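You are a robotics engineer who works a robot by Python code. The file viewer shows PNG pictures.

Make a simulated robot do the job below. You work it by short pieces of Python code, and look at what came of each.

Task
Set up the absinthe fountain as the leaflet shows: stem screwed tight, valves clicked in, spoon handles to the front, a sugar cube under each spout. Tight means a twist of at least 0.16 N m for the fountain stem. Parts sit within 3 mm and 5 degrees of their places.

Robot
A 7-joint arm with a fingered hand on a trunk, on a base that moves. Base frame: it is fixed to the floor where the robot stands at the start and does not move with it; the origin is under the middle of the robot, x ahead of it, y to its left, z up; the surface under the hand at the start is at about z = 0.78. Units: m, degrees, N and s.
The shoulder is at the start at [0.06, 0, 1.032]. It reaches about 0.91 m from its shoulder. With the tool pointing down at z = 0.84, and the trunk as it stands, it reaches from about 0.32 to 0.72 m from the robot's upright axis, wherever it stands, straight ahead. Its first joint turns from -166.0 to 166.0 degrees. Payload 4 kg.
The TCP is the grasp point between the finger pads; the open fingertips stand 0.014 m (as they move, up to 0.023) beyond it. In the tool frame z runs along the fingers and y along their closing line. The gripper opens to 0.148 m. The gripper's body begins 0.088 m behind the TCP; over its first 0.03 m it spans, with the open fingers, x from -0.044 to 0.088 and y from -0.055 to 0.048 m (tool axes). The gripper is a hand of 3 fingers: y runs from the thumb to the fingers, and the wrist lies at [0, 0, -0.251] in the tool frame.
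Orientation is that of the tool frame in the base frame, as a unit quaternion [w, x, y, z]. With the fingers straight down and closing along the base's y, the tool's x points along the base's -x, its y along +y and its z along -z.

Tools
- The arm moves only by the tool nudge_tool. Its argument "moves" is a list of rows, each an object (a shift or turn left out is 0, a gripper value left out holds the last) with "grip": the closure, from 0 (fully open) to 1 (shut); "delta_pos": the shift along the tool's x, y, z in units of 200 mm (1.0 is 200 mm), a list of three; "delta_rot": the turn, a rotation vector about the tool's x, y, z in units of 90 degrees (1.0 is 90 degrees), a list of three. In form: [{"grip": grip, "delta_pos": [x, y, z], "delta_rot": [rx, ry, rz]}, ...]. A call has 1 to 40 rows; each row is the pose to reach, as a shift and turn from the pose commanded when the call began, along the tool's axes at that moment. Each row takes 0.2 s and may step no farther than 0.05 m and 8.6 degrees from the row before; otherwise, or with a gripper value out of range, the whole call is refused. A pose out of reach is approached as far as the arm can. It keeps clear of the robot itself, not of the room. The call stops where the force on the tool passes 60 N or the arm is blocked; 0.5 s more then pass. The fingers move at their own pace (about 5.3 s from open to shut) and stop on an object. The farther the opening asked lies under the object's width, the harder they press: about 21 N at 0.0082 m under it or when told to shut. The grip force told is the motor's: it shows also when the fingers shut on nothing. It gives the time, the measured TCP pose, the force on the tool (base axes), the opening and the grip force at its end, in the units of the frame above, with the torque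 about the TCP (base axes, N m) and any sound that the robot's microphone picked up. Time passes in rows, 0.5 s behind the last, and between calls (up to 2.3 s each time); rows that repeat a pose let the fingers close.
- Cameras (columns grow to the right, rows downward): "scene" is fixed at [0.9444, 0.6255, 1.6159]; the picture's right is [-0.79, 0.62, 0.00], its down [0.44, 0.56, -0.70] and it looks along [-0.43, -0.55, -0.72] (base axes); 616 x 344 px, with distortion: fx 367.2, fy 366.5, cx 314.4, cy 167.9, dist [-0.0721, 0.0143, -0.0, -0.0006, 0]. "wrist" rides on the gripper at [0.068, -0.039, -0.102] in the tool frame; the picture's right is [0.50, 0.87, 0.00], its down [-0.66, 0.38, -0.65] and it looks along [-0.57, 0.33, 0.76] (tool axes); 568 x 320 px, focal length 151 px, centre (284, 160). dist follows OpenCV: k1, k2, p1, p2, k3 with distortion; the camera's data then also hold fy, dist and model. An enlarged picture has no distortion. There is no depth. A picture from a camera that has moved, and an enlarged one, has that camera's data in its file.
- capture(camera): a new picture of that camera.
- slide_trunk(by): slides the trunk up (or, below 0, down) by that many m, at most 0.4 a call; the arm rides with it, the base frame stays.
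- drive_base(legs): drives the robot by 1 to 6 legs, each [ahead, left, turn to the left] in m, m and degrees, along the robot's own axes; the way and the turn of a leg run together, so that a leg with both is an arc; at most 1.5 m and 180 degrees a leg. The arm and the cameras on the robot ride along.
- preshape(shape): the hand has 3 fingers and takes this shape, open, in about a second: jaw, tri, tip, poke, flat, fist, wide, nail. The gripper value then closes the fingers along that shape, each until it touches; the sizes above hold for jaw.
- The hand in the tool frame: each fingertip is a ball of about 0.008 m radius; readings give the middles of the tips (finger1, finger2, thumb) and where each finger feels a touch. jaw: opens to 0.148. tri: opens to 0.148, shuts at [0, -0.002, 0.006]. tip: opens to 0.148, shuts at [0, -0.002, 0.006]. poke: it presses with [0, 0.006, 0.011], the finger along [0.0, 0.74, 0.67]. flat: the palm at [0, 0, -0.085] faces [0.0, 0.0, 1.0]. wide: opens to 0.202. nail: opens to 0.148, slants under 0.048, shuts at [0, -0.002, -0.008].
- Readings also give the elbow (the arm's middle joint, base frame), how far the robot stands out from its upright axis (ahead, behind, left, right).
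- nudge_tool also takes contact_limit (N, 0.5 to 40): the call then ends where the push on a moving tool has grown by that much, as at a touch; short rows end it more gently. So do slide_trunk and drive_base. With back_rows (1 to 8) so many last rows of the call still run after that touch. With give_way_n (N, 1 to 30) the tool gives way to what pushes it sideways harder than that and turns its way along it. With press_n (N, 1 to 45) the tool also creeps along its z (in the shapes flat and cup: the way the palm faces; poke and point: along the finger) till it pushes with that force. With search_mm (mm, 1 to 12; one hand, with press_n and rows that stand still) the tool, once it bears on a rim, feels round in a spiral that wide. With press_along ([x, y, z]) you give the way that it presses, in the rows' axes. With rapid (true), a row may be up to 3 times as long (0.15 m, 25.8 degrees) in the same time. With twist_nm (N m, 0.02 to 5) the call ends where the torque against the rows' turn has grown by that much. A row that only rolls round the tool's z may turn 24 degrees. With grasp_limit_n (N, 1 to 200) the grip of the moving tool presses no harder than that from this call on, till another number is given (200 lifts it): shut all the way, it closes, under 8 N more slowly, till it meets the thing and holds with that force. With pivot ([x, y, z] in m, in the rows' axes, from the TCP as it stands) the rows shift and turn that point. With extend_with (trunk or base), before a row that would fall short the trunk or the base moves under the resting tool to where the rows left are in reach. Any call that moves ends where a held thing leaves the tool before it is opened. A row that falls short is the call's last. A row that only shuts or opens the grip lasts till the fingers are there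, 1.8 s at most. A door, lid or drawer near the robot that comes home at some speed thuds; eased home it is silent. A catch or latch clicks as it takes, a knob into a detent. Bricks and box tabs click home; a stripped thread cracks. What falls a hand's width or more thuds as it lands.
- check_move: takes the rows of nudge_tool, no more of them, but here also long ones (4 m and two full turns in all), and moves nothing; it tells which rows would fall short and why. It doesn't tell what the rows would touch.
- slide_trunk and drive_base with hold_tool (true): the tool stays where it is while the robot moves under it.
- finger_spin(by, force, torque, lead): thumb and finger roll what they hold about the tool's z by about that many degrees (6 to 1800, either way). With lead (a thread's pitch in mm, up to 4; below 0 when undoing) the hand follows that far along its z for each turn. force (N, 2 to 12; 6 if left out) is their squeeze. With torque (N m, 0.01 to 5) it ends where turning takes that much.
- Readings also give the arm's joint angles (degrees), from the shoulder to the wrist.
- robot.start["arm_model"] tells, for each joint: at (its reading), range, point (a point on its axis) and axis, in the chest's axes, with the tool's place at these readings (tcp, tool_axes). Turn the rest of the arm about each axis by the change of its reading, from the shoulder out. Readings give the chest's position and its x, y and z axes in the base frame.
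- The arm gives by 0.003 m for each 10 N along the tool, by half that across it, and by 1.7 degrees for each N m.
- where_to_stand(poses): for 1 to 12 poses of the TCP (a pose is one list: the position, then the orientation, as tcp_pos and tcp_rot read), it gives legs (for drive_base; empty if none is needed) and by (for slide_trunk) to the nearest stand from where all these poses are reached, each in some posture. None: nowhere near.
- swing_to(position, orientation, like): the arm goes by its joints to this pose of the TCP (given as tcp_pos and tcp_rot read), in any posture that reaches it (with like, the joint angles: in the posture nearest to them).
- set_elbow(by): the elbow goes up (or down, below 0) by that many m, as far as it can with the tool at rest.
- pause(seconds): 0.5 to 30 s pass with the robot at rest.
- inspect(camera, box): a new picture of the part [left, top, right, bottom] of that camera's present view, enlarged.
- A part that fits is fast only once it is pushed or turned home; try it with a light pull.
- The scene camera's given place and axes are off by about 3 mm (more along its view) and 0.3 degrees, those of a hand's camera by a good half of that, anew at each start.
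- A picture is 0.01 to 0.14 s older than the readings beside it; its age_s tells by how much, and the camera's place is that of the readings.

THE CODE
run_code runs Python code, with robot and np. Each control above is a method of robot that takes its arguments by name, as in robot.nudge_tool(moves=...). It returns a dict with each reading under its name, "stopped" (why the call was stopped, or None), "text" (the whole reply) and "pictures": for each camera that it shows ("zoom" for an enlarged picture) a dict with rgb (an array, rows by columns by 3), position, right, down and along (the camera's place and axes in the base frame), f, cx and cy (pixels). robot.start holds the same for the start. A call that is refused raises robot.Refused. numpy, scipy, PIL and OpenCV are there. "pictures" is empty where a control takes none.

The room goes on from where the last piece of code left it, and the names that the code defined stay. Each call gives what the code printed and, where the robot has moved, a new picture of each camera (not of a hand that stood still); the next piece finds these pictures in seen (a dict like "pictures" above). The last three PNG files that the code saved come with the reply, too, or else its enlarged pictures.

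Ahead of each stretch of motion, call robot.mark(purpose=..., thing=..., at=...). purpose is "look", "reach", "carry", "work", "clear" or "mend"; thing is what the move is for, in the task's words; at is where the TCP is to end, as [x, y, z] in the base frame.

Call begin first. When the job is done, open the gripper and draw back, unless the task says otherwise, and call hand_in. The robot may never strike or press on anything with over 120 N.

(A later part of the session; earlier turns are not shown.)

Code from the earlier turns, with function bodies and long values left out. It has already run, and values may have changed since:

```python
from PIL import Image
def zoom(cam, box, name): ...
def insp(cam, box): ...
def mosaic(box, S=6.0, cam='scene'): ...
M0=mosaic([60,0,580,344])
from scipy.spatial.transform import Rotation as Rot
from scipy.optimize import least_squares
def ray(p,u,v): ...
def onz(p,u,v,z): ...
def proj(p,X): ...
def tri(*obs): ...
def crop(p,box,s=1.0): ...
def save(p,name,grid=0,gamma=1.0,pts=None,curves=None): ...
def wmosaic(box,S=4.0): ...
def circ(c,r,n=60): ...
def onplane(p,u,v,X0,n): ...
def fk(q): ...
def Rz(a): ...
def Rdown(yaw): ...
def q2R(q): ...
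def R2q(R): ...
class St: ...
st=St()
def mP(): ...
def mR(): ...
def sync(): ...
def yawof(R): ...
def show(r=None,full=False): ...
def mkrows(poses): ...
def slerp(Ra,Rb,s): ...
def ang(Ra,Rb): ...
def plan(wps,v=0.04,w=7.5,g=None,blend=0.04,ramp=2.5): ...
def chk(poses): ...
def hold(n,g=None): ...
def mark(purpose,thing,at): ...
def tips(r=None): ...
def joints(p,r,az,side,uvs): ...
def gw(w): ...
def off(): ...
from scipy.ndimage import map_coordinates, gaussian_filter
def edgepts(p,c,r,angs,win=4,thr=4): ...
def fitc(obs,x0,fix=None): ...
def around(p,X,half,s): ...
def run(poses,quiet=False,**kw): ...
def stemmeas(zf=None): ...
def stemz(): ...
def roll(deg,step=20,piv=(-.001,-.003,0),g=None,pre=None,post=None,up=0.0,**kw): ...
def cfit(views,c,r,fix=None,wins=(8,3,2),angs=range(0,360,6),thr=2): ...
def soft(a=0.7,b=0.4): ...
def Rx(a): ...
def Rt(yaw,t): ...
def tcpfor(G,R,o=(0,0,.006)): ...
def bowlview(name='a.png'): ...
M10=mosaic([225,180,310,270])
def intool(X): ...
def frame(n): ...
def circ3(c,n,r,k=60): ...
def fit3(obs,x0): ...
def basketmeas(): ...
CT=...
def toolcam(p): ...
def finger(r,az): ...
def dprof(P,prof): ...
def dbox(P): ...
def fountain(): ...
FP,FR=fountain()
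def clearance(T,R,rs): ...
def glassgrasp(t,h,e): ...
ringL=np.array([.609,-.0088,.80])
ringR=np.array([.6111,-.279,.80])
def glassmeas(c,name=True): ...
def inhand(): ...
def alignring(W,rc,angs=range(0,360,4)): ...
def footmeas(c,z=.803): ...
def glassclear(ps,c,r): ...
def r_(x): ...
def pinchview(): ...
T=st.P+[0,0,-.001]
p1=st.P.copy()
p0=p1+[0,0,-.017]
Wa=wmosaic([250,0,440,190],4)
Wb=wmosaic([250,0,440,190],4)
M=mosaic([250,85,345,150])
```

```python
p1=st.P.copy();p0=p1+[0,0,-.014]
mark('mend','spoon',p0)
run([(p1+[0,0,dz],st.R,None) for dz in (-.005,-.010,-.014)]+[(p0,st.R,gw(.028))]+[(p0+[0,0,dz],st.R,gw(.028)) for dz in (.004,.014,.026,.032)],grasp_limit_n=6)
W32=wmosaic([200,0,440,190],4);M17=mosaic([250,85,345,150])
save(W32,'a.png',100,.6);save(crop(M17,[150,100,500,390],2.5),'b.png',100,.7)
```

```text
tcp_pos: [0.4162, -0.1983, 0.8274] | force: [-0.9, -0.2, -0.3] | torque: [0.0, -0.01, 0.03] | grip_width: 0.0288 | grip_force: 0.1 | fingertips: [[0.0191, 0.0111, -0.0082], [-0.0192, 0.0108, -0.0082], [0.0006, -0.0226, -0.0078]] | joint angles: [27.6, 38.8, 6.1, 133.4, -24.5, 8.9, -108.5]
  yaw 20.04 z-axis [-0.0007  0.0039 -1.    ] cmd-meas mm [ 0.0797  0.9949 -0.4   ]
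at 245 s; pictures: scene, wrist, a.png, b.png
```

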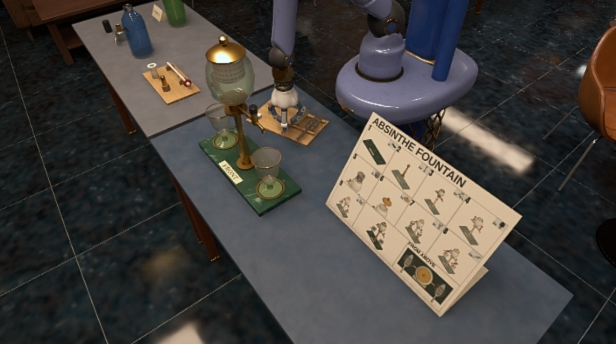

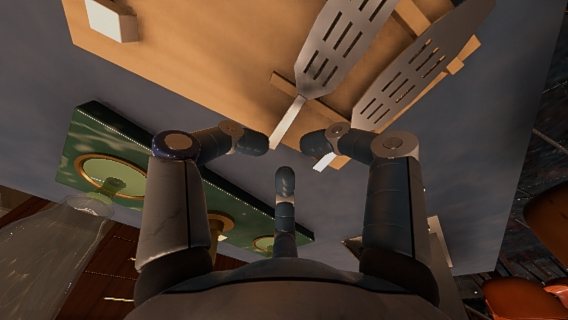

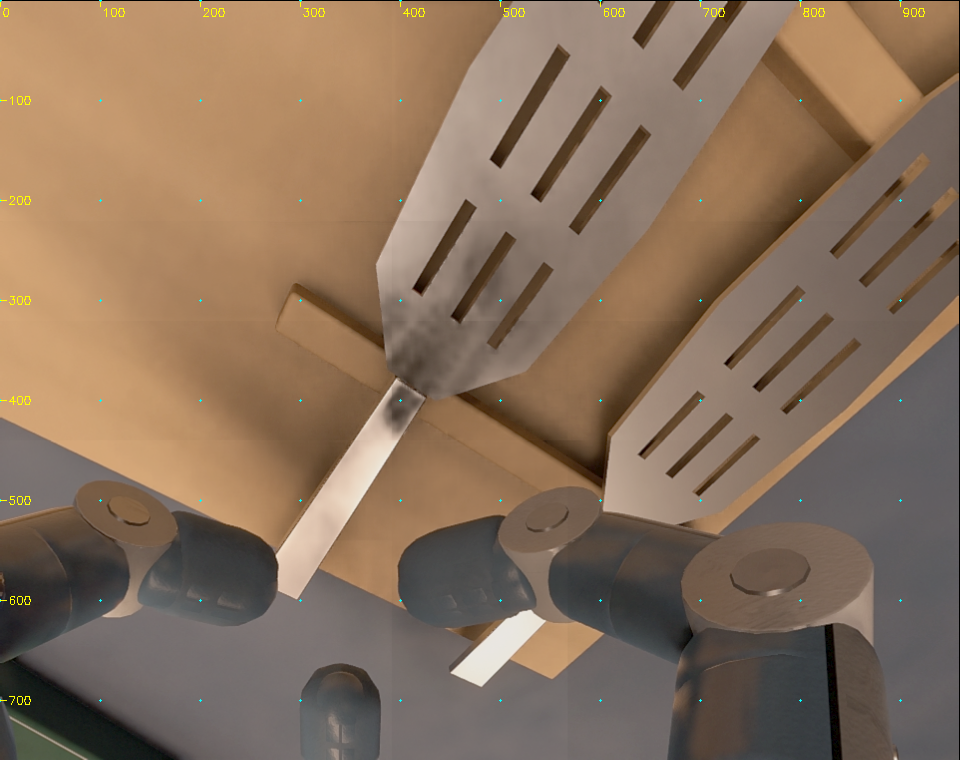

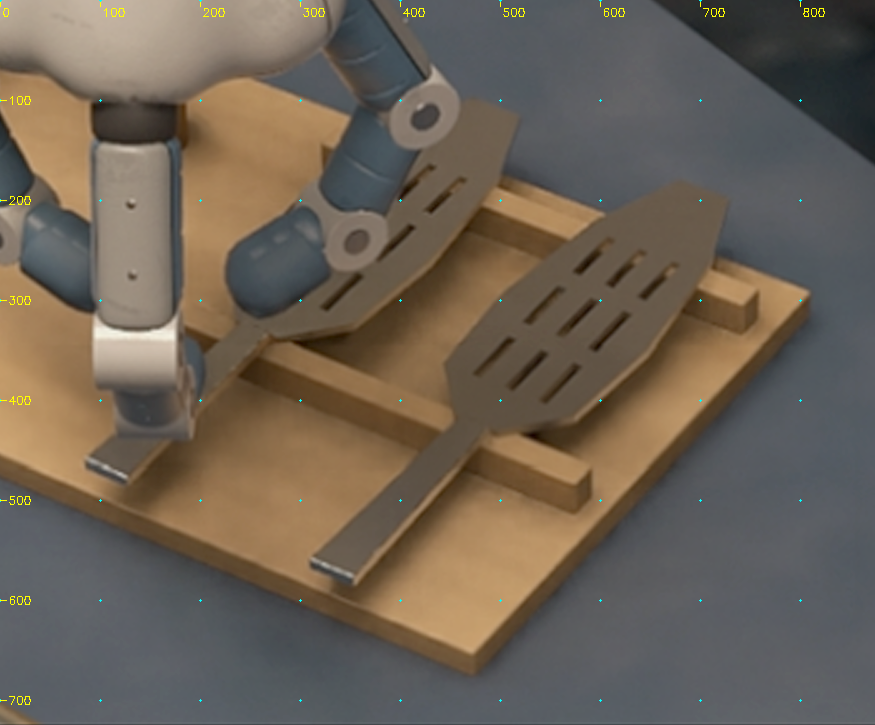

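```python
M17c=crop(M17,[150,100,500,390],2.5)
SO=np.array([(-.0553,.007),(-.031,.015),(.006,.019),(.034,.0175),(.048,.007),(.048,.004),(.1066,.006)])
SO=np.vstack([SO,SO[::-1]*[1,-1],SO[:1]])
def spoonpts(c,a,R=None):
    R=Rz(a) if R is None else R
    return np.array(c)+np.c_[SO,np.where(np.abs(SO[:,1])<.0065,.001,0)]@R.T
def slotpts(c,a,R=None):
    R=Rz(a) if R is None else R
    return [np.array(c)+np.array([[s-.0085,l,0],[s+.0085,l,0]])@R.T for s in (-.018,.004,.026) for l in (-.009,0,.009)]
def segedges(p,A_,B_,n,win):
    im=p.setdefault('_g',None)
    if im is None: im=p['_g']=gaussian_filter(p['rgb'].astype(float),(1,1,0))
    ua,ub=proj(p,A_),proj(p,B_);t=(ub-ua)/np.linalg.norm(ub-ua);nn=np.array([t[1],-t[0]]);out=[]
    for f in np.linspace(.15,.85,n):
        u=ua+(ub-ua)*f;s=np.arange(-win,win+.01,.25);xy=u[None]+s[:,None]*nn
        if xy.min()<1 or xy[:,0].max()>im.shape[1]-2 or xy[:,1].max()>im.shape[0]-2: continue
        v=np.stack([map_coordinates(im[...,ch],[xy[:,1],xy[:,0]],order=1) for ch in range(3)],1)
        g=gaussian_filter(np.linalg.norm(np.gradient(v,s,axis=0),axis=1),2);i=g.argmax()
        if g[i]>2 and 0<i<len(s)-1: out.append(xy[i])
    return out
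tipc=(onz(M17c,467,98,.8008)+onz(M17c,520,115,.8008))/2;endc=(onz(M17c,87,457,.8018)+onz(M17c,130,471,.8018))/2
a1=np.degrees(np.arctan2(*(endc-tipc)[1::-1]));print(tipc,endc,a1,np.linalg.norm(endc-tipc))
c1=(tipc+endc)/2-Rz(a1)@[(.1066-.0553)/2,0,0];c1[2]=.8008
save(M17c,'b.png',0,.7,curves=[spoonpts(c1,a1)]);save(W32,'a.png',0,.6,curves=[spoonpts(c1,a1)]+slotpts(c1,a1))
def finger_nail(r,az):
    K=np.array([[.035,-.092,.0115],[.058+(r-.021)*.5,-.048,.0115],[r+.0216,-.0167,.0095],[r,-.008,.008]])
    S=np.vstack([np.linspace(K[i],K[i+1],10) for i in range(3)])
    a=np.radians(az);return np.c_[S[:,0]*np.cos(a),S[:,0]*np.sin(a),S[:,1]],S[:,2]
def clearance(T,R,rs,fn=None):
    fn=fn or finger
    Q=(FP-T)@R;out=[(dbox(Q)-FR).min()]
    for r,az in zip(rs,(30,150,270)):
        S,rad=fn(r,az);out.append((np.linalg.norm(Q[:,None]-S[None],axis=2)-FR[:,None]-rad[None]).min())
    return np.round(np.array(out)*1000,1)
def Ry(a): return Rot.from_euler('y',a,degrees=True).as_matrix()
def spoonhand(c,Rsp,m,s0=.035,phi=13,lat=.003,dz=0):
    # c: top face of the blade over the glass's centre; m=+1: far finger on the spoon's left
    return np.array(c)+Rsp@[s0,m*lat,-.001+.003-.008+dz],Rsp@Rdown(m*phi-150)
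def spoontilt(gc,t,lift=0):
    Rsp=Rz(.47)@Ry(t);piv=np.array([gc[0],gc[1],.9305+lift])+Rz(.47)@[.0407,0,0]
    return piv+Rsp@[-.0407,0,.002],Rsp
for t in (10,13,16):
    for gc,m in ((ringR,-1),(ringL,1)):
        c,Rsp=spoontilt(gc,t,.004);T,R=spoonhand(c,Rsp,m);print(t,m,clearance(T,R,[.036]*3,finger_nail),T-R[:,2]*.251)
```

```text
[ 0.2861 -0.2485  0.8008] [ 0.4374 -0.1951  0.8018] 19.433825350864613 0.16043862671194353
10 -1 [-6.5 67.5 23.2 17.6] [ 0.6891 -0.2814  1.1787]
10 1 [-4.2 68.  18.2 22.2] [ 0.687  -0.0052  1.1787]
13 -1 [-4.4 71.8 25.9 21.4] [ 0.7018 -0.2813  1.1765]
13 1 [-4.2 72.3 22.1 24.9] [ 0.6997 -0.0051  1.1765]
16 -1 [-3.1 76.  28.5 25.2] [ 0.7144 -0.2812  1.1735]
16 1 [-1.7 76.5 25.9 27.5] [ 0.7123 -0.005   1.1735]
at 245 s; pictures: b.png, a.png
```

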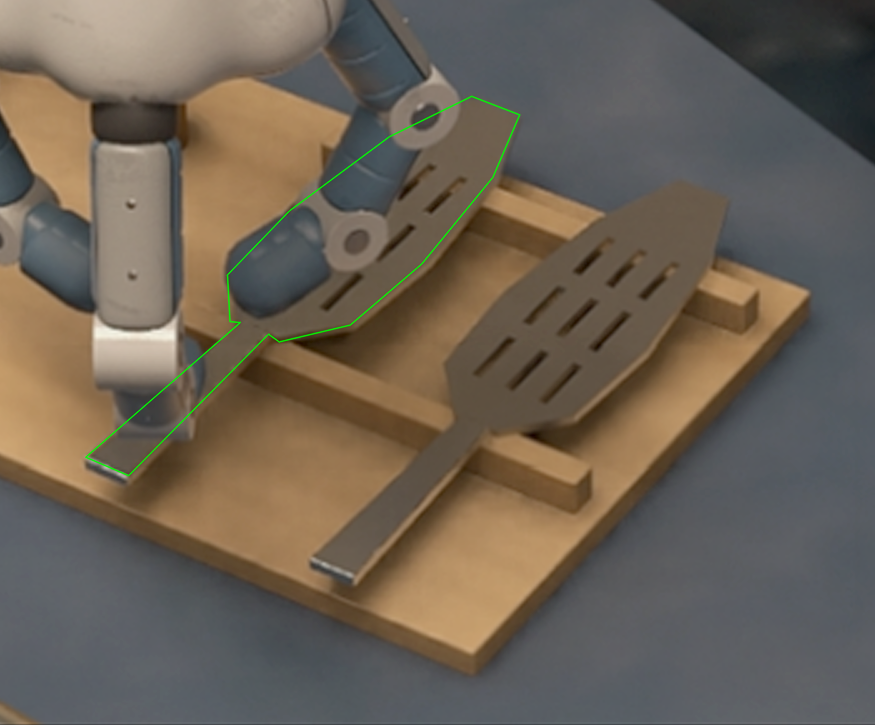

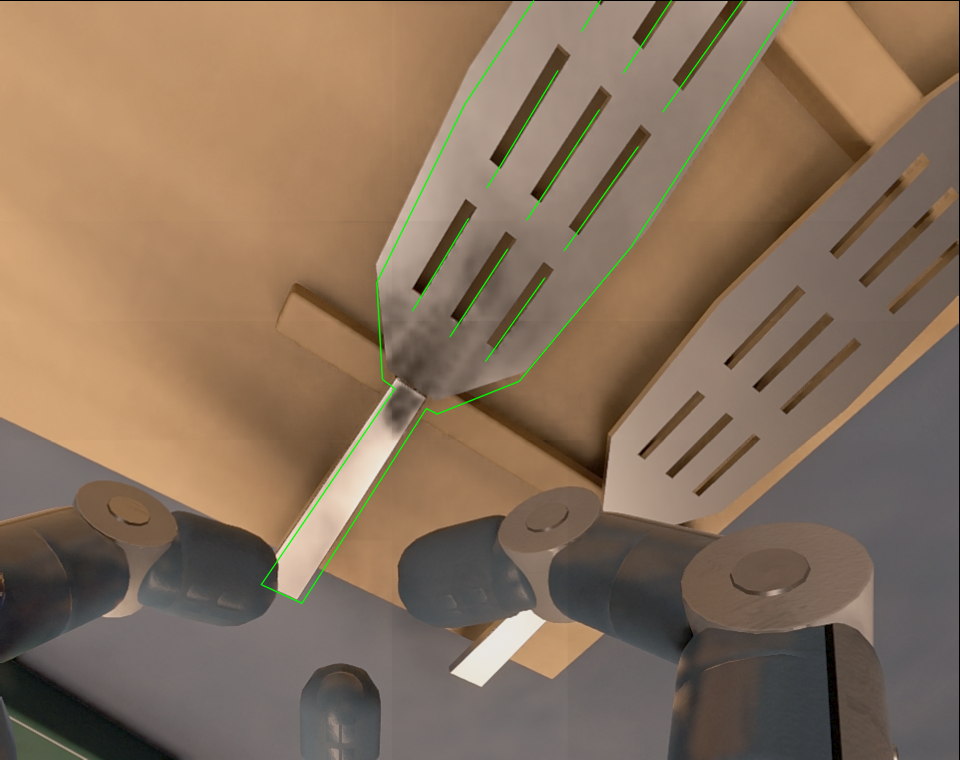

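```python
Mh=mosaic([255,60,330,140])
def handcurves(P,R):
    cs=[P+circ([0,0,z],r)@R.T for z,r in ((-.085,.044),(-.10,.048),(-.136,.04))]
    cs.append(P+np.array([[.044,.048,-.1],[-.044,.048,-.1],[-.044,-.048,-.1],[.044,-.048,-.1],[.044,.048,-.1]])@R.T)
    return cs
a=save(around(Mh,mP()+[0,0,.1],130,2.2),'a.png',0,.7,curves=handcurves(mP(),mR()))
b=save(around(M10,[.6983,.1366,.95],143,2),'a.png',0,.7,curves=handcurves(np.array([.6983,.1366,.8487]),Rdown(-40)))
c=save(around(M0,[.2374,-.2192,1.14],130,2.2),'a.png',0,.7,curves=handcurves(np.array([.2374,-.2192,1.0399]),Rdown(0)))
Image.fromarray(np.hstack([a[:572,:572],b[:572,:572],c[:572,:572]])).save('a.png')
```

```text
Traceback (most recent call last):
  File "code108", line 10, in <module>
    Image.fromarray(np.hstack([a[:572,:572],b[:572,:572],c[:572,:572]])).save('a.png')
                    ~~~~~~~~~^^^^^^^^^^^^^^^^^^^^^^^^^^^^^^^^^^^^^^^^^^
ValueError: all the input array dimensions except for the concatenation axis must match exactly, but along dimension 0, the array at index 0 has size 572 and the array at index 1 has size 570
at 245 s; pictures: a.png
```

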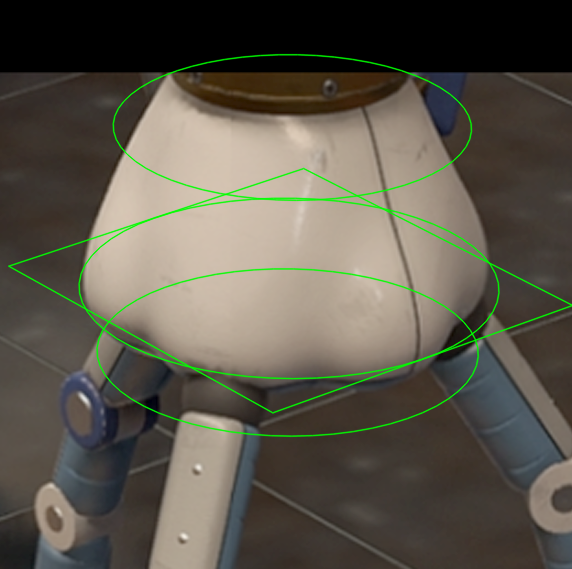

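```python
def dbox(P):
    rr=np.hypot(P[:,0],P[:,1])
    d1=np.hypot(np.maximum(rr-.048,0),np.maximum(np.abs(P[:,2]+.112)-.024,0))
    d0=np.hypot(np.maximum(rr-.035,0),np.maximum(np.abs(P[:,2]+.15)-.065,0))
    d2=np.linalg.norm(P-[0,0,-.251],axis=1)-.047
    d3=np.min([np.linalg.norm(P-c,axis=1)-r for c,r in (([.074,-.043,-.110],.02),([.052,-.030,-.112],.01))],0)
    return np.min([d0,d1,d2,d3],0)
for t in (10,12,14,16,18):
    for gc,m in ((ringR,-1),):
        c,Rsp=spoontilt(gc,t,.004);T,R=spoonhand(c,Rsp,m);print(t,m,clearance(T,R,[.036]*3,finger_nail),T-R[:,2]*.251)
def armclear(q=None):
    q=st.r['joint angles'] if q is None else q
    _,_,pts=fk(q);ch=np.array(st.r['chest position']);a,b=pts[4]+ch,pts[5]+ch;a=b+(a-b)*1.4
    s=np.clip((FP-a)@(b-a)/((b-a)@(b-a)),0,1);d=np.linalg.norm(FP-a-s[:,None]*(b-a),axis=1)-FR
    return round((d.min()-.045)*1000,1)
def simarm(ps):
    q=np.array(st.r['joint angles'],float);ch=np.array(st.r['chest position']);out=[]
    for P,R,g in ps:
        for it in range(6):
            p,Rq,_=fk(q);e=np.r_[P-ch-p,Rot.from_matrix(R@Rq.T).as_rotvec()]
            J=np.zeros((6,7))
            for i in range(7):
                q2=q.copy();q2[i]+=.01;p2,R2,_=fk(q2);J[:,i]=np.r_[p2-p,Rot.from_matrix(R2@Rq.T).as_rotvec()]/.01
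            q=q+np.linalg.pinv(J)@e*(.5 if it<3 else 1)
        out.append(q.copy())
    return np.array(out)
T1,R1=spoonhand(c1,Rz(a1),-1,phi=18,lat=.004)
ps=plan([(st.P+[-.02,-.008,.02],Rdown(-60)),(T1+[0,0,.03],R1)],w=8)
c,Rsp=spoontilt(ringR,15,.008);T2,R2=spoonhand(c,Rsp,-1)
sv=(st.P,st.R);st.P,st.R=T1,R1
ps2=plan([(T1+[0,0,.05],None),([.52,-.37,.93],Rdown(-160)),(T2+[-.015,-.10,.012],R2),(T2+[0,-.04,.008],None),(T2,None)],v=.035,blend=[.02,.05,.03,.02])
st.P,st.R=sv
Qs=simarm(ps+[(T1,R1,0)]+ps2);print(len(ps),len(ps2),Qs[len(ps)].round(),Qs[-1].round(),min(armclear(q) for q in Qs))
print(np.min([clearance(P,R,[.028]*3,finger_nail) for P,R,g in ps2],0))
```

```text
10 -1 [-2.8 67.5 23.2 17.6] [ 0.6891 -0.2814  1.1787]
12 -1 [ 0.4 70.4 25.1 20.1] [ 0.6976 -0.2813  1.1773]
14 -1 [ 3.7 73.2 26.7 22.8] [ 0.706  -0.2812  1.1755]
16 -1 [ 7.1 76.  28.5 25.2] [ 0.7144 -0.2812  1.1735]
18 -1 [10.5 78.8 30.1 27.6] [ 0.7227 -0.2811  1.1712]
24 17 [ 32.  44.   2. 137.  54.  -2. -25.] [  2.  68. -41.  52.  31.  83.  39.] -5.8
[ 6.1 74.4 27.3 15.6]
at 245 s; pictures: none, as the robot has not moved
```

```python
T1,R1=spoonhand(c1,Rz(a1),-1,s0=.034,phi=18,lat=.004)
ps=plan([(st.P+[-.025,-.008,.012],Rdown(-65)),(T1+[0,0,.028],R1)],w=8.3,g=gw(.055),ramp=2)
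t=robot.check_move(moves=mkrows(ps+[(T1,R1,None)]))['text'];print(len(ps),t)
assert t.startswith('every row')
mark('reach','spoon',T1)
run(ps)
def wfix(W):
    W=dict(W);W['position']=W['position']+mR()@np.array([-.0005,.0006,.0029]);return W
W33=wfix(wmosaic([180,20,390,260],4));M18=mosaic([250,85,345,150]);M18c=crop(M18,[100,50,500,390],2.5)
save(M18c,'b.png',100,.7,curves=[spoonpts(c1,a1)],pts=tips());save(W33,'a.png',100,.6,curves=[spoonpts(c1,a1)]+slotpts(c1,a1),pts=tips())
```

```text
23 every row is in reach
fingertips at the last pose, as now bent (base frame): [[0.393, -0.222, 0.803], [0.36, -0.242, 0.803], [0.359, -0.204, 0.803]]
tcp_pos: [0.3716, -0.222, 0.8226] | force: [-1.1, 0.0, 0.4] | torque: [-0.01, -0.02, -0.03] | grip_width: 0.0533 | grip_force: 0.0 | fingertips: [[0.0312, 0.0176, -0.0039], [-0.0311, 0.0178, -0.004], [-0.0006, -0.0345, -0.0044]] | joint angles: [23.5, 38.5, -6.8, 138.9, 57.0, 5.3, -27.3]
  yaw -148.31 z-axis [ 0.0014  0.0025 -1.    ] cmd-meas mm [-0.6002 -0.8206  0.2   ]
at 250 s; pictures: scene, wrist, b.png, a.png
```

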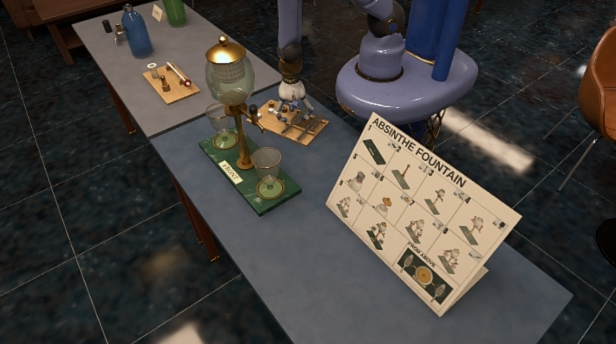

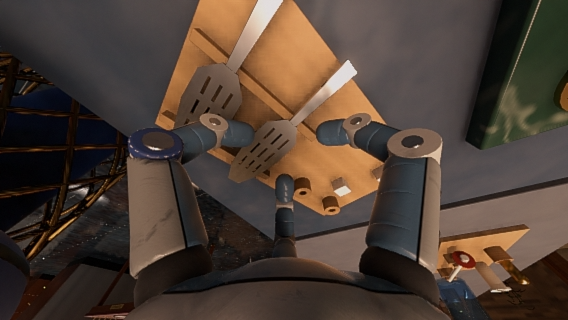

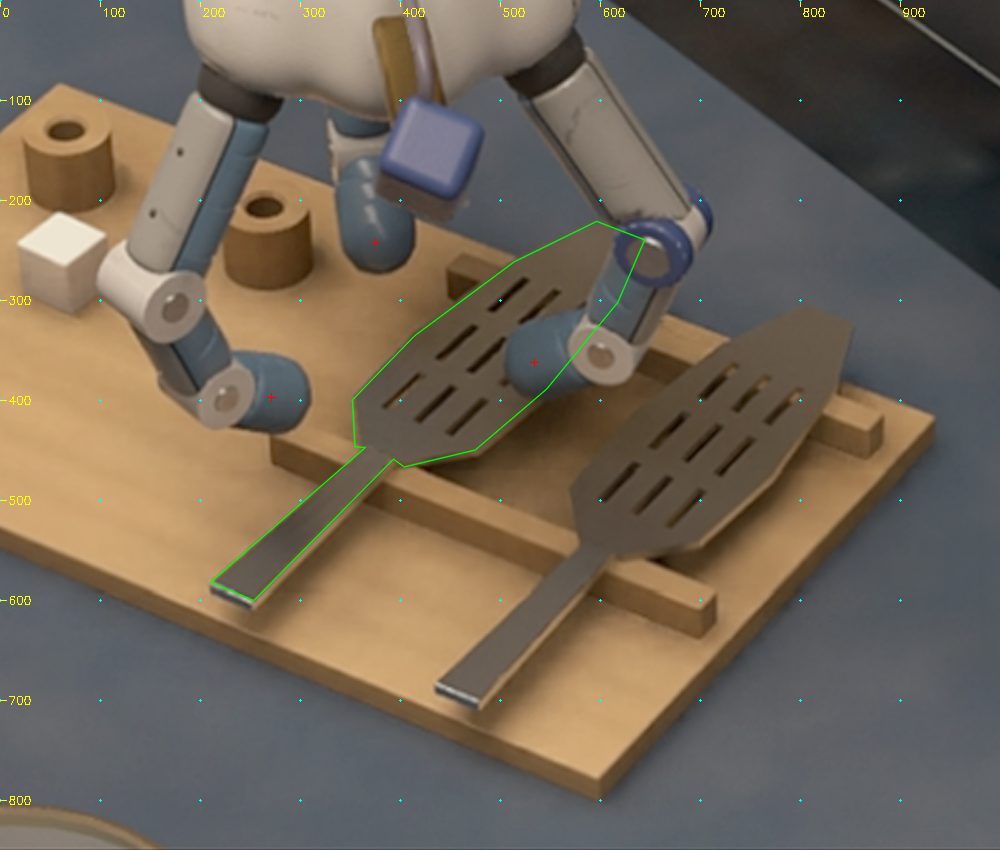

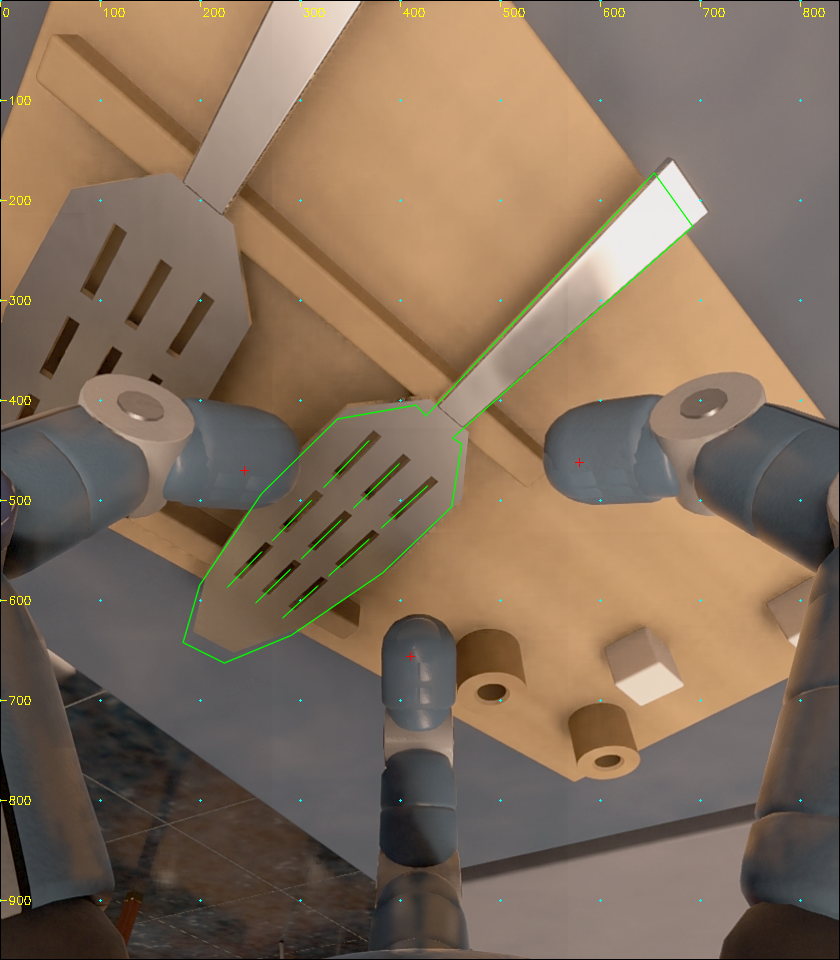

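```python
W33=wmosaic([180,20,390,260],4)
print(intool(W33['position']),mR().T@W33['along'],mR().T@W33['right'],CT)
q=toolcam(W33);print(proj(q,np.array(st.r['fingertips'])))
# spoon features: (s,l,z) -> pixel
def pnp(obs,x0,free=(0,1,2,3)):
    def full(x):
        y=np.array(x0,float);y[list(free)]=x;return y
    def Rof(y): return Rz(y[3])@Ry(y[4])@Rx(y[5])
    def res(x):
        y=full(x);return np.concatenate([(proj(p,y[:3]+Rof(y)@np.array(X))-np.array(uv))/p['f']*np.linalg.norm(y[:3]-p['position'])*1000 for p,X,uv in obs])
    s_=least_squares(res,np.array(x0,float)[list(free)],x_scale=np.array([.001,.001,.001,1,1,1])[list(free)]);y=full(s_.x);return y,Rof(y),np.round(s_.fun,1)
def wcam(W):
    q=dict(W);R=mR();q['position']=mP()+R@CT['position']
    for k_ in ('right','down','along'): q[k_]=R@CT[k_]
    return q
Wq=wcam(W33)
FE=dict(endL=(.1066,.006,.001),endR=(.1066,-.006,.001),rootL=(.048,.004,.001),rootR=(.048,-.004,.001),shL=(.034,.0175,0),shR=(.034,-.0175,0),tipL=(-.0553,.007,0),tipR=(-.0553,-.007,0),slot=(.004,0,0))
ob_=[(Wq,FE[n],uv) for n,uv in dict(endL=(672,161),endR=(708,211),rootL=(441,406),rootR=(461,427),shL=(348,405),shR=(465,497),tipL=(194,631),tipR=(234,652),slot=(331,528)).items()]
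y,Rsp,e=pnp(ob_,list(c1)+[a1,0,0]);print(y,e,c1,a1)
print('tips in spoon frame',(tips()-y[:3])@Rsp)
for uvw,uvm in (((583,455),(277,398)),((419,652),(380,238)),((260,461),(538,367))): print(tri((Wq,*uvw),(M18c,*uvm)))
print(tri((Wq,672,161),(M18c,253,598)),tri((Wq,441,406),(M18c,394,458)),tri((Wq,348,405),(M18c,474,450)))
```

```text
[ 0.0674 -0.0375 -0.1016] [-0.5661  0.3251  0.7576] [0.5   0.866 0.002] {'position': array([ 0.0663, -0.0395, -0.1014]), 'right': array([ 0.5002,  0.8659, -0.0026]), 'down': array([-0.6559,  0.3769, -0.6542]), 'along': array([-0.5654,  0.3289,  0.7563])}
[[585.8434 456.5301]
 [418.4741 649.0494]
 [258.4678 465.2475]]
[ 0.3396 -0.2287  0.8014 19.2584  0.      0.    ] [-0.4 -0.4 -0.1  0.6 -0.4 -0.7  1.1 -0.3  0.8  0.4 -0.6 -0.4 -0.5  0.4 -0.2  0.3  0.2  0.2] [ 0.3376 -0.2304  0.8008] 19.433825350864613
tips in spoon frame [[ 0.0667 -0.0147  0.0252]
 [ 0.0059 -0.0283  0.0251]
 [ 0.0245  0.0293  0.0257]]
(array([ 0.4069, -0.2195,  0.8268]), [0.0003, 0.0003])
(array([ 0.3578, -0.2469,  0.8333]), [0.0005, 0.0005])
(array([ 0.3521, -0.1932,  0.8249]), [0.0004, 0.0004])
(array([ 0.4376, -0.1874,  0.8046]), [0.0003, 0.0003]) (array([ 0.3835, -0.2083,  0.8045]), [0.0007, 0.0007]) (array([ 0.3663, -0.1994,  0.8038]), [0.0, 0.0])
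at 250 s; pictures: 976_zoom.png, 977_zoom.png, 978_zoom.png
```

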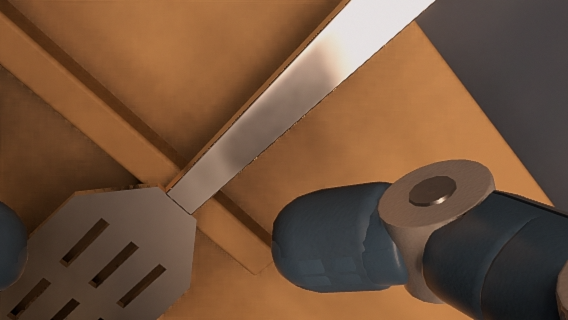

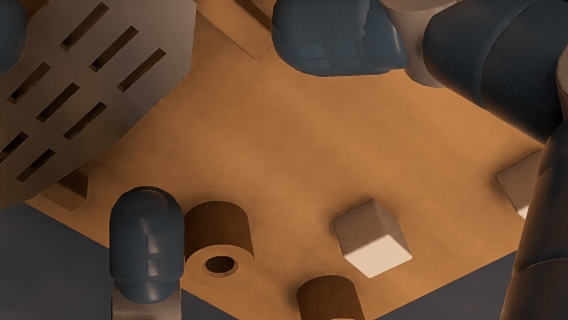

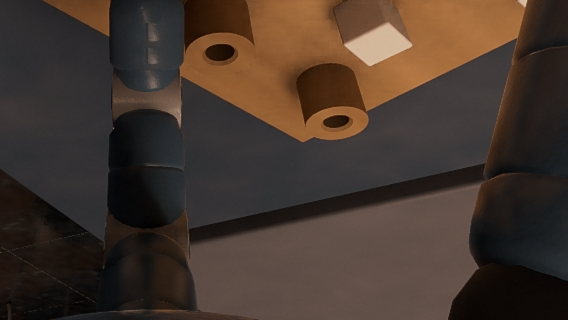

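```python
c1w,a1w=y[:3].copy(),y[3]
T1,R1=spoonhand(c1w,Rz(a1w),-1,s0=.035,phi=17,lat=.0045);T1=T1+off()
mark('reach','spoon',T1)
ps=plan([(T1+[0,0,.012],R1),(T1,None)],v=0.007,ramp=1.5,blend=.005,g=gw(.049))
run(ps,contact_limit=3)
def spoonview(c=None,R=None):
    W=wcam(wmosaic([180,20,390,260],4));u,v=proj(M0,mP());u=u/6+60;v=v/6;M=mosaic([int(u-45),int(v-35),int(u+45),int(v+30)]);M=crop(M,[70,30,500,380],2.4)
    cv=None if c is None else [spoonpts(c,0,R)]
    save(M,'b.png',100,.7,curves=cv);save(W,'a.png',100,.6,curves=cv);return W,M
W,M=spoonview()
print((tips()-c1w)@Rz(a1w))
```

```text
tcp_pos: [0.3729, -0.2218, 0.7962] | force: [-0.7, -1.4, 0.7] | torque: [-0.03, -0.01, 0.0] | grip_width: 0.0492 | grip_force: 0.1 | fingertips: [[0.0279, 0.0161, -0.0087], [-0.0278, 0.0164, -0.007], [0.0001, -0.032, -0.0071]] | joint angles: [30.9, 43.8, 1.4, 136.9, 57.0, -0.9, -29.1]
  yaw -147.84 z-axis [ 0.0008  0.0044 -1.    ] cmd-meas mm [ 0.5774 -0.4557 -0.6365]
[[ 0.0645 -0.014   0.0036]
 [ 0.0103 -0.0267  0.0017]
 [ 0.0267  0.0267  0.002 ]]
at 251 s; pictures: scene, wrist, b.png, a.png
```

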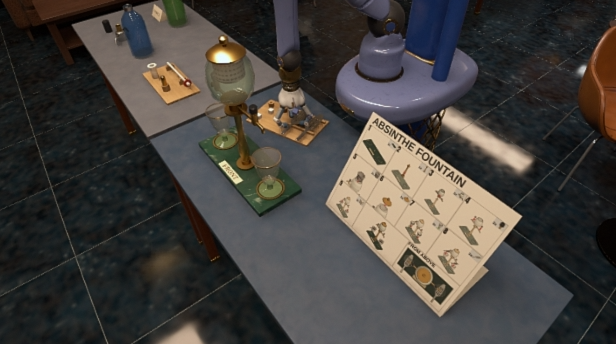

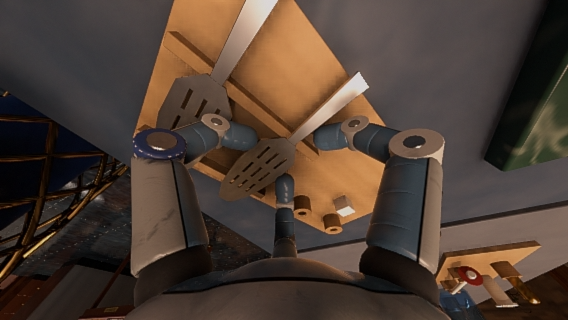

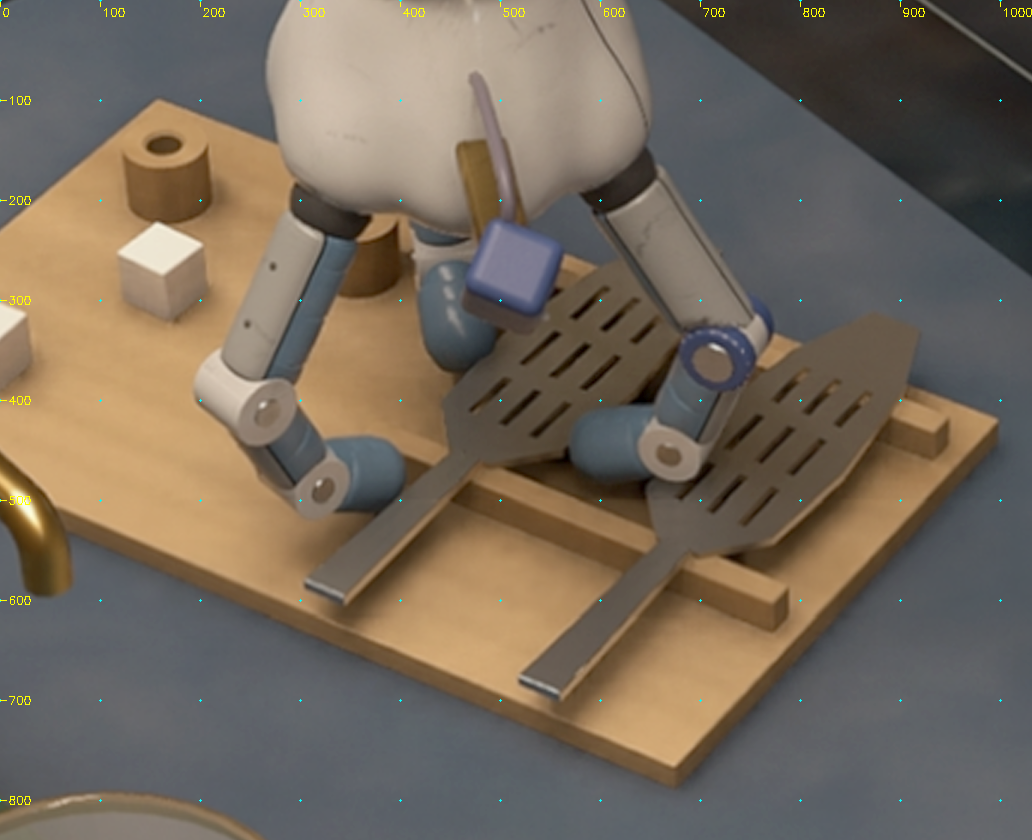

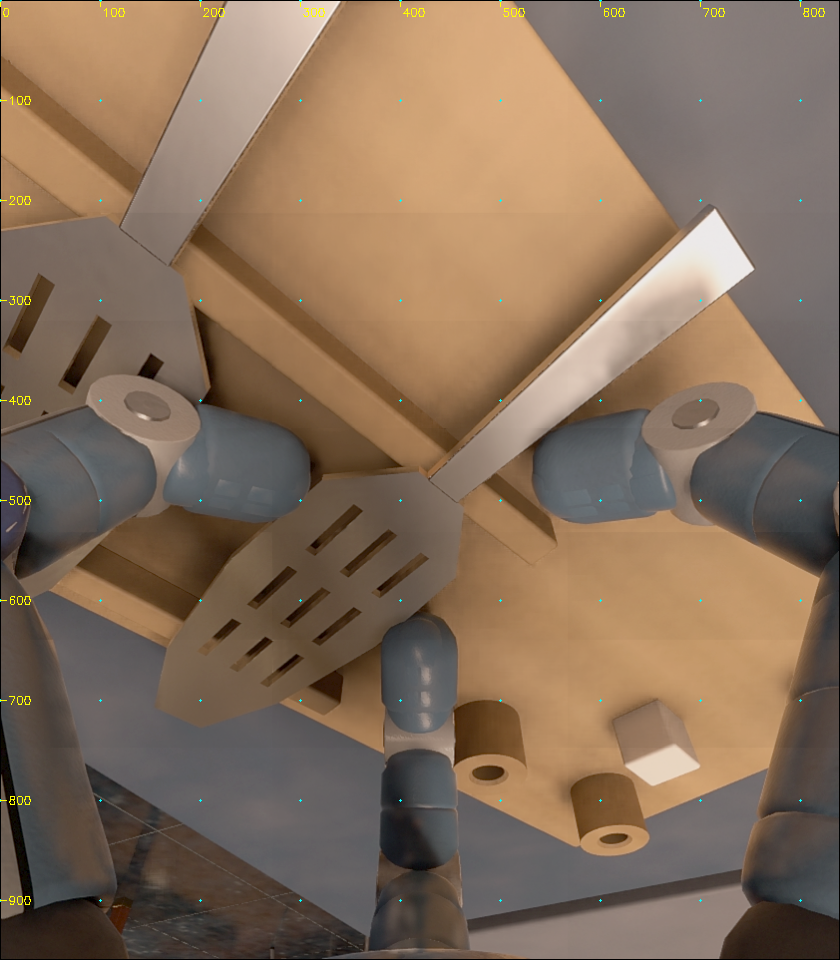

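```python
ob_=[(W,FE[n],uv) for n,uv in dict(endL=(715,207),endR=(755,268),rootL=(430,481),rootR=(457,502),shL=(324,477),shR=(458,576),tipL=(157,707),tipR=(203,727),slot=(306,607)).items()]
y,Rsp,e=pnp(ob_,list(c1w)+[a1w,0,0]);print(y,e)
tt=(tips()-y[:3])@Rsp;print(tt)
assert .0005<tt[:,2].mean()<.0035
T1,R1=spoonhand(y[:3],Rsp,-1,s0=.035,phi=12,lat=.003);T1=T1+off();print(T1-st.P)
R1=st.R@mR().T@R1
mark('reach','spoon',T1)
run([((st.P+T1)/2,slerp(st.R,R1,.5),gw(.044)),(T1,R1,gw(.04))]+[(T1,R1,gw(.033))]*2,grasp_limit_n=7)
W,M=spoonview()
print((tips()-y[:3])@Rsp)
```

```text
[ 0.3377 -0.2289  0.8015 19.2491  0.      0.    ] [-0.6 -0.2 -0.1  0.3  0.1 -0.9  0.8 -0.1  0.7  0.5 -0.1 -0.6 -0.7  0.6 -0.5  0.7  0.4 -0.1]
[[ 0.0663 -0.0144  0.0034]
 [ 0.0121 -0.0272  0.0016]
 [ 0.0285  0.0262  0.0019]]
[-0.0012  0.0016 -0.0007]
tcp_pos: [0.3717, -0.2213, 0.796] | force: [0.4, 0.5, 5.1] | mean force: [-0.57, 0.42, 5.17] | torque: [-0.01, 0.06, -0.02] | grip_width: 0.0383 | grip_force: 4.9 | fingertips: [[0.0203, 0.012, -0.0091], [-0.0215, 0.0148, -0.0083], [0.0, -0.0277, -0.0091]] | touch: [[0.0217, 0.0073, -0.0044], [-0.0214, 0.0094, -0.0031], [-0.0019, -0.0237, -0.0025]] | joint angles: [30.5, 43.7, 1.2, 137.3, 54.3, -1.2, -31.3]
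  yaw -142.55 z-axis [-0.0038 -0.0013 -1.    ] cmd-meas mm [ 0.5968  0.6837 -1.125 ]
[[ 0.0577 -0.0091  0.0035]
 [ 0.0188 -0.0248  0.0029]
 [ 0.026   0.0222  0.0036]]
at 253 s; pictures: scene, wrist, b.png, a.png
```

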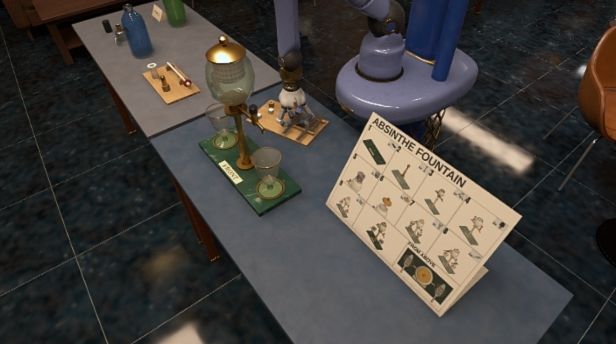

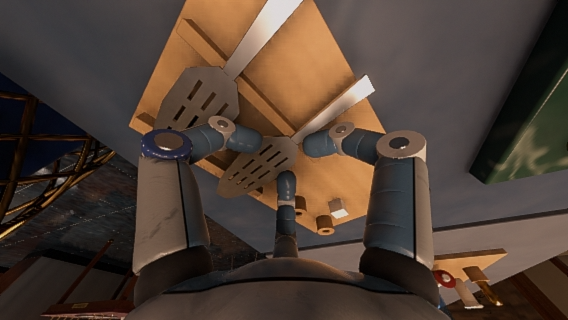

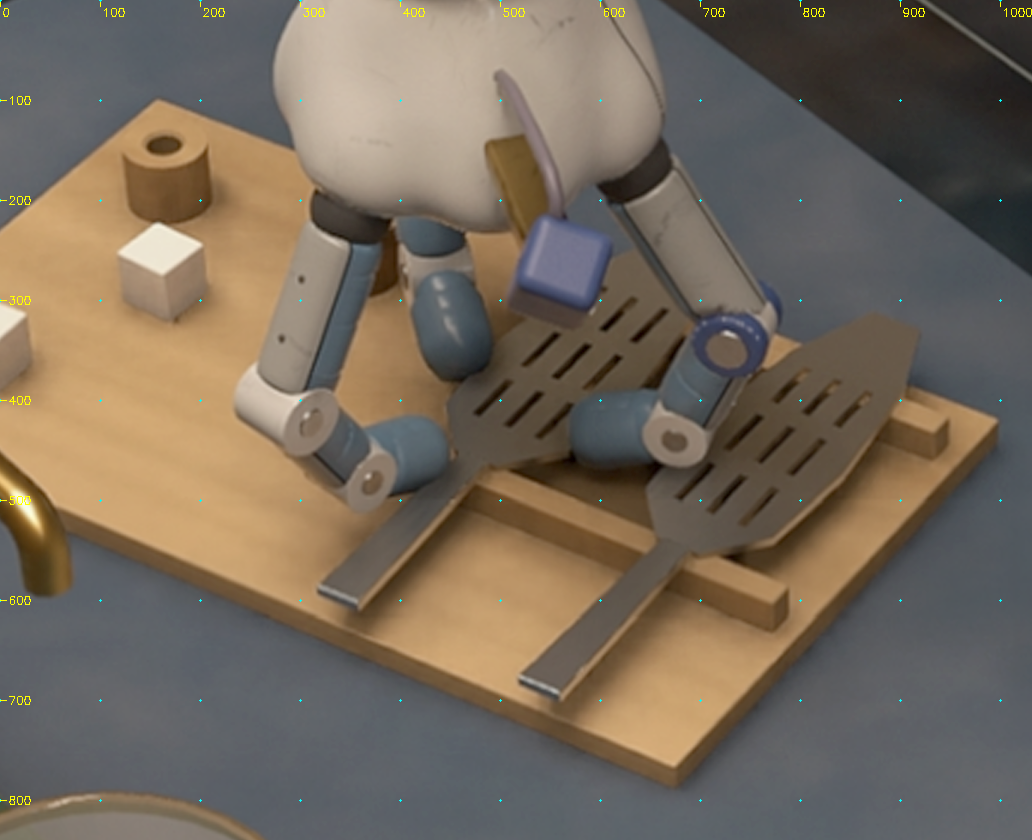

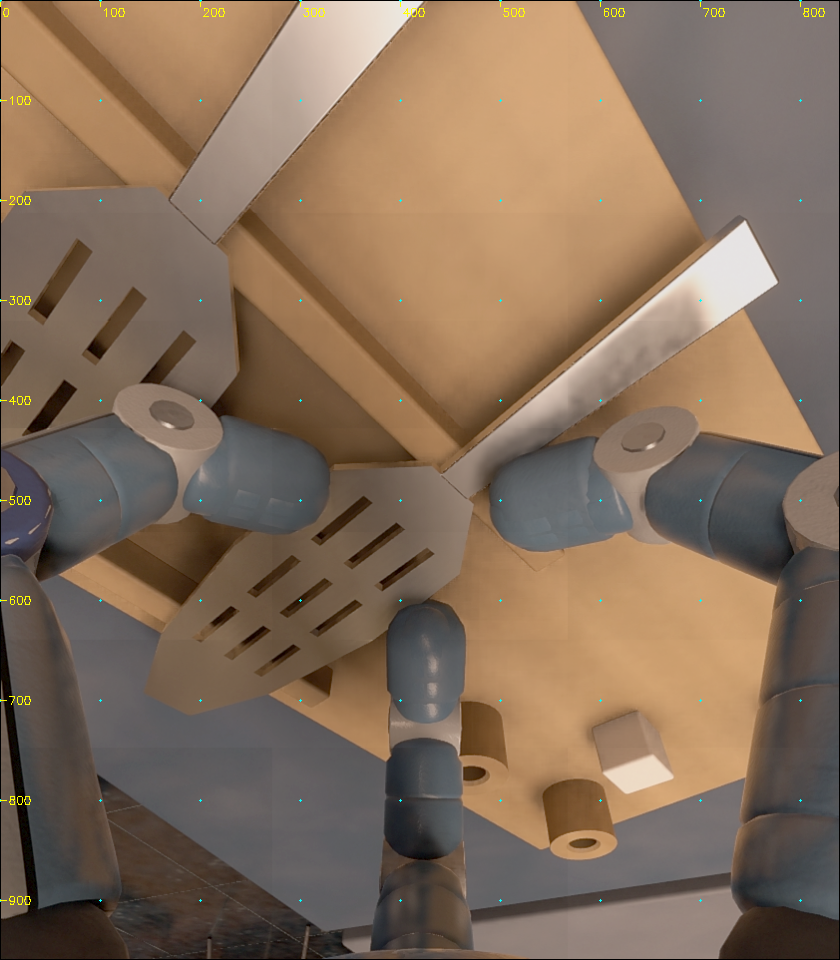

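```python
p0=st.P.copy()
mark('carry','spoon',T2)
run([(p0+[0,0,dz],st.R,None) for dz in (.002,.006,.011,.014)])
W,M=spoonview()
```

```text
tcp_pos: [0.3718, -0.221, 0.8088] | force: [0.6, 0.0, -1.2] | torque: [0.0, -0.01, 0.02] | grip_width: 0.0372 | grip_force: 5.3 | fingertips: [[0.0185, 0.0117, -0.0093], [-0.022, 0.0154, -0.0079], [0.0, -0.0283, -0.0076]] | touch: [[0.0165, 0.0053, -0.0029], [-0.0211, 0.0097, -0.0025], [-0.0021, -0.0244, -0.0021]] | joint angles: [27.1, 41.0, -2.2, 138.2, 54.5, 1.7, -30.7]
  yaw -142.66 z-axis [-0.0019 -0.0006 -1.    ] cmd-meas mm [0.4968 0.3837 0.075 ]
at 254 s; pictures: scene, wrist, b.png, a.png
```

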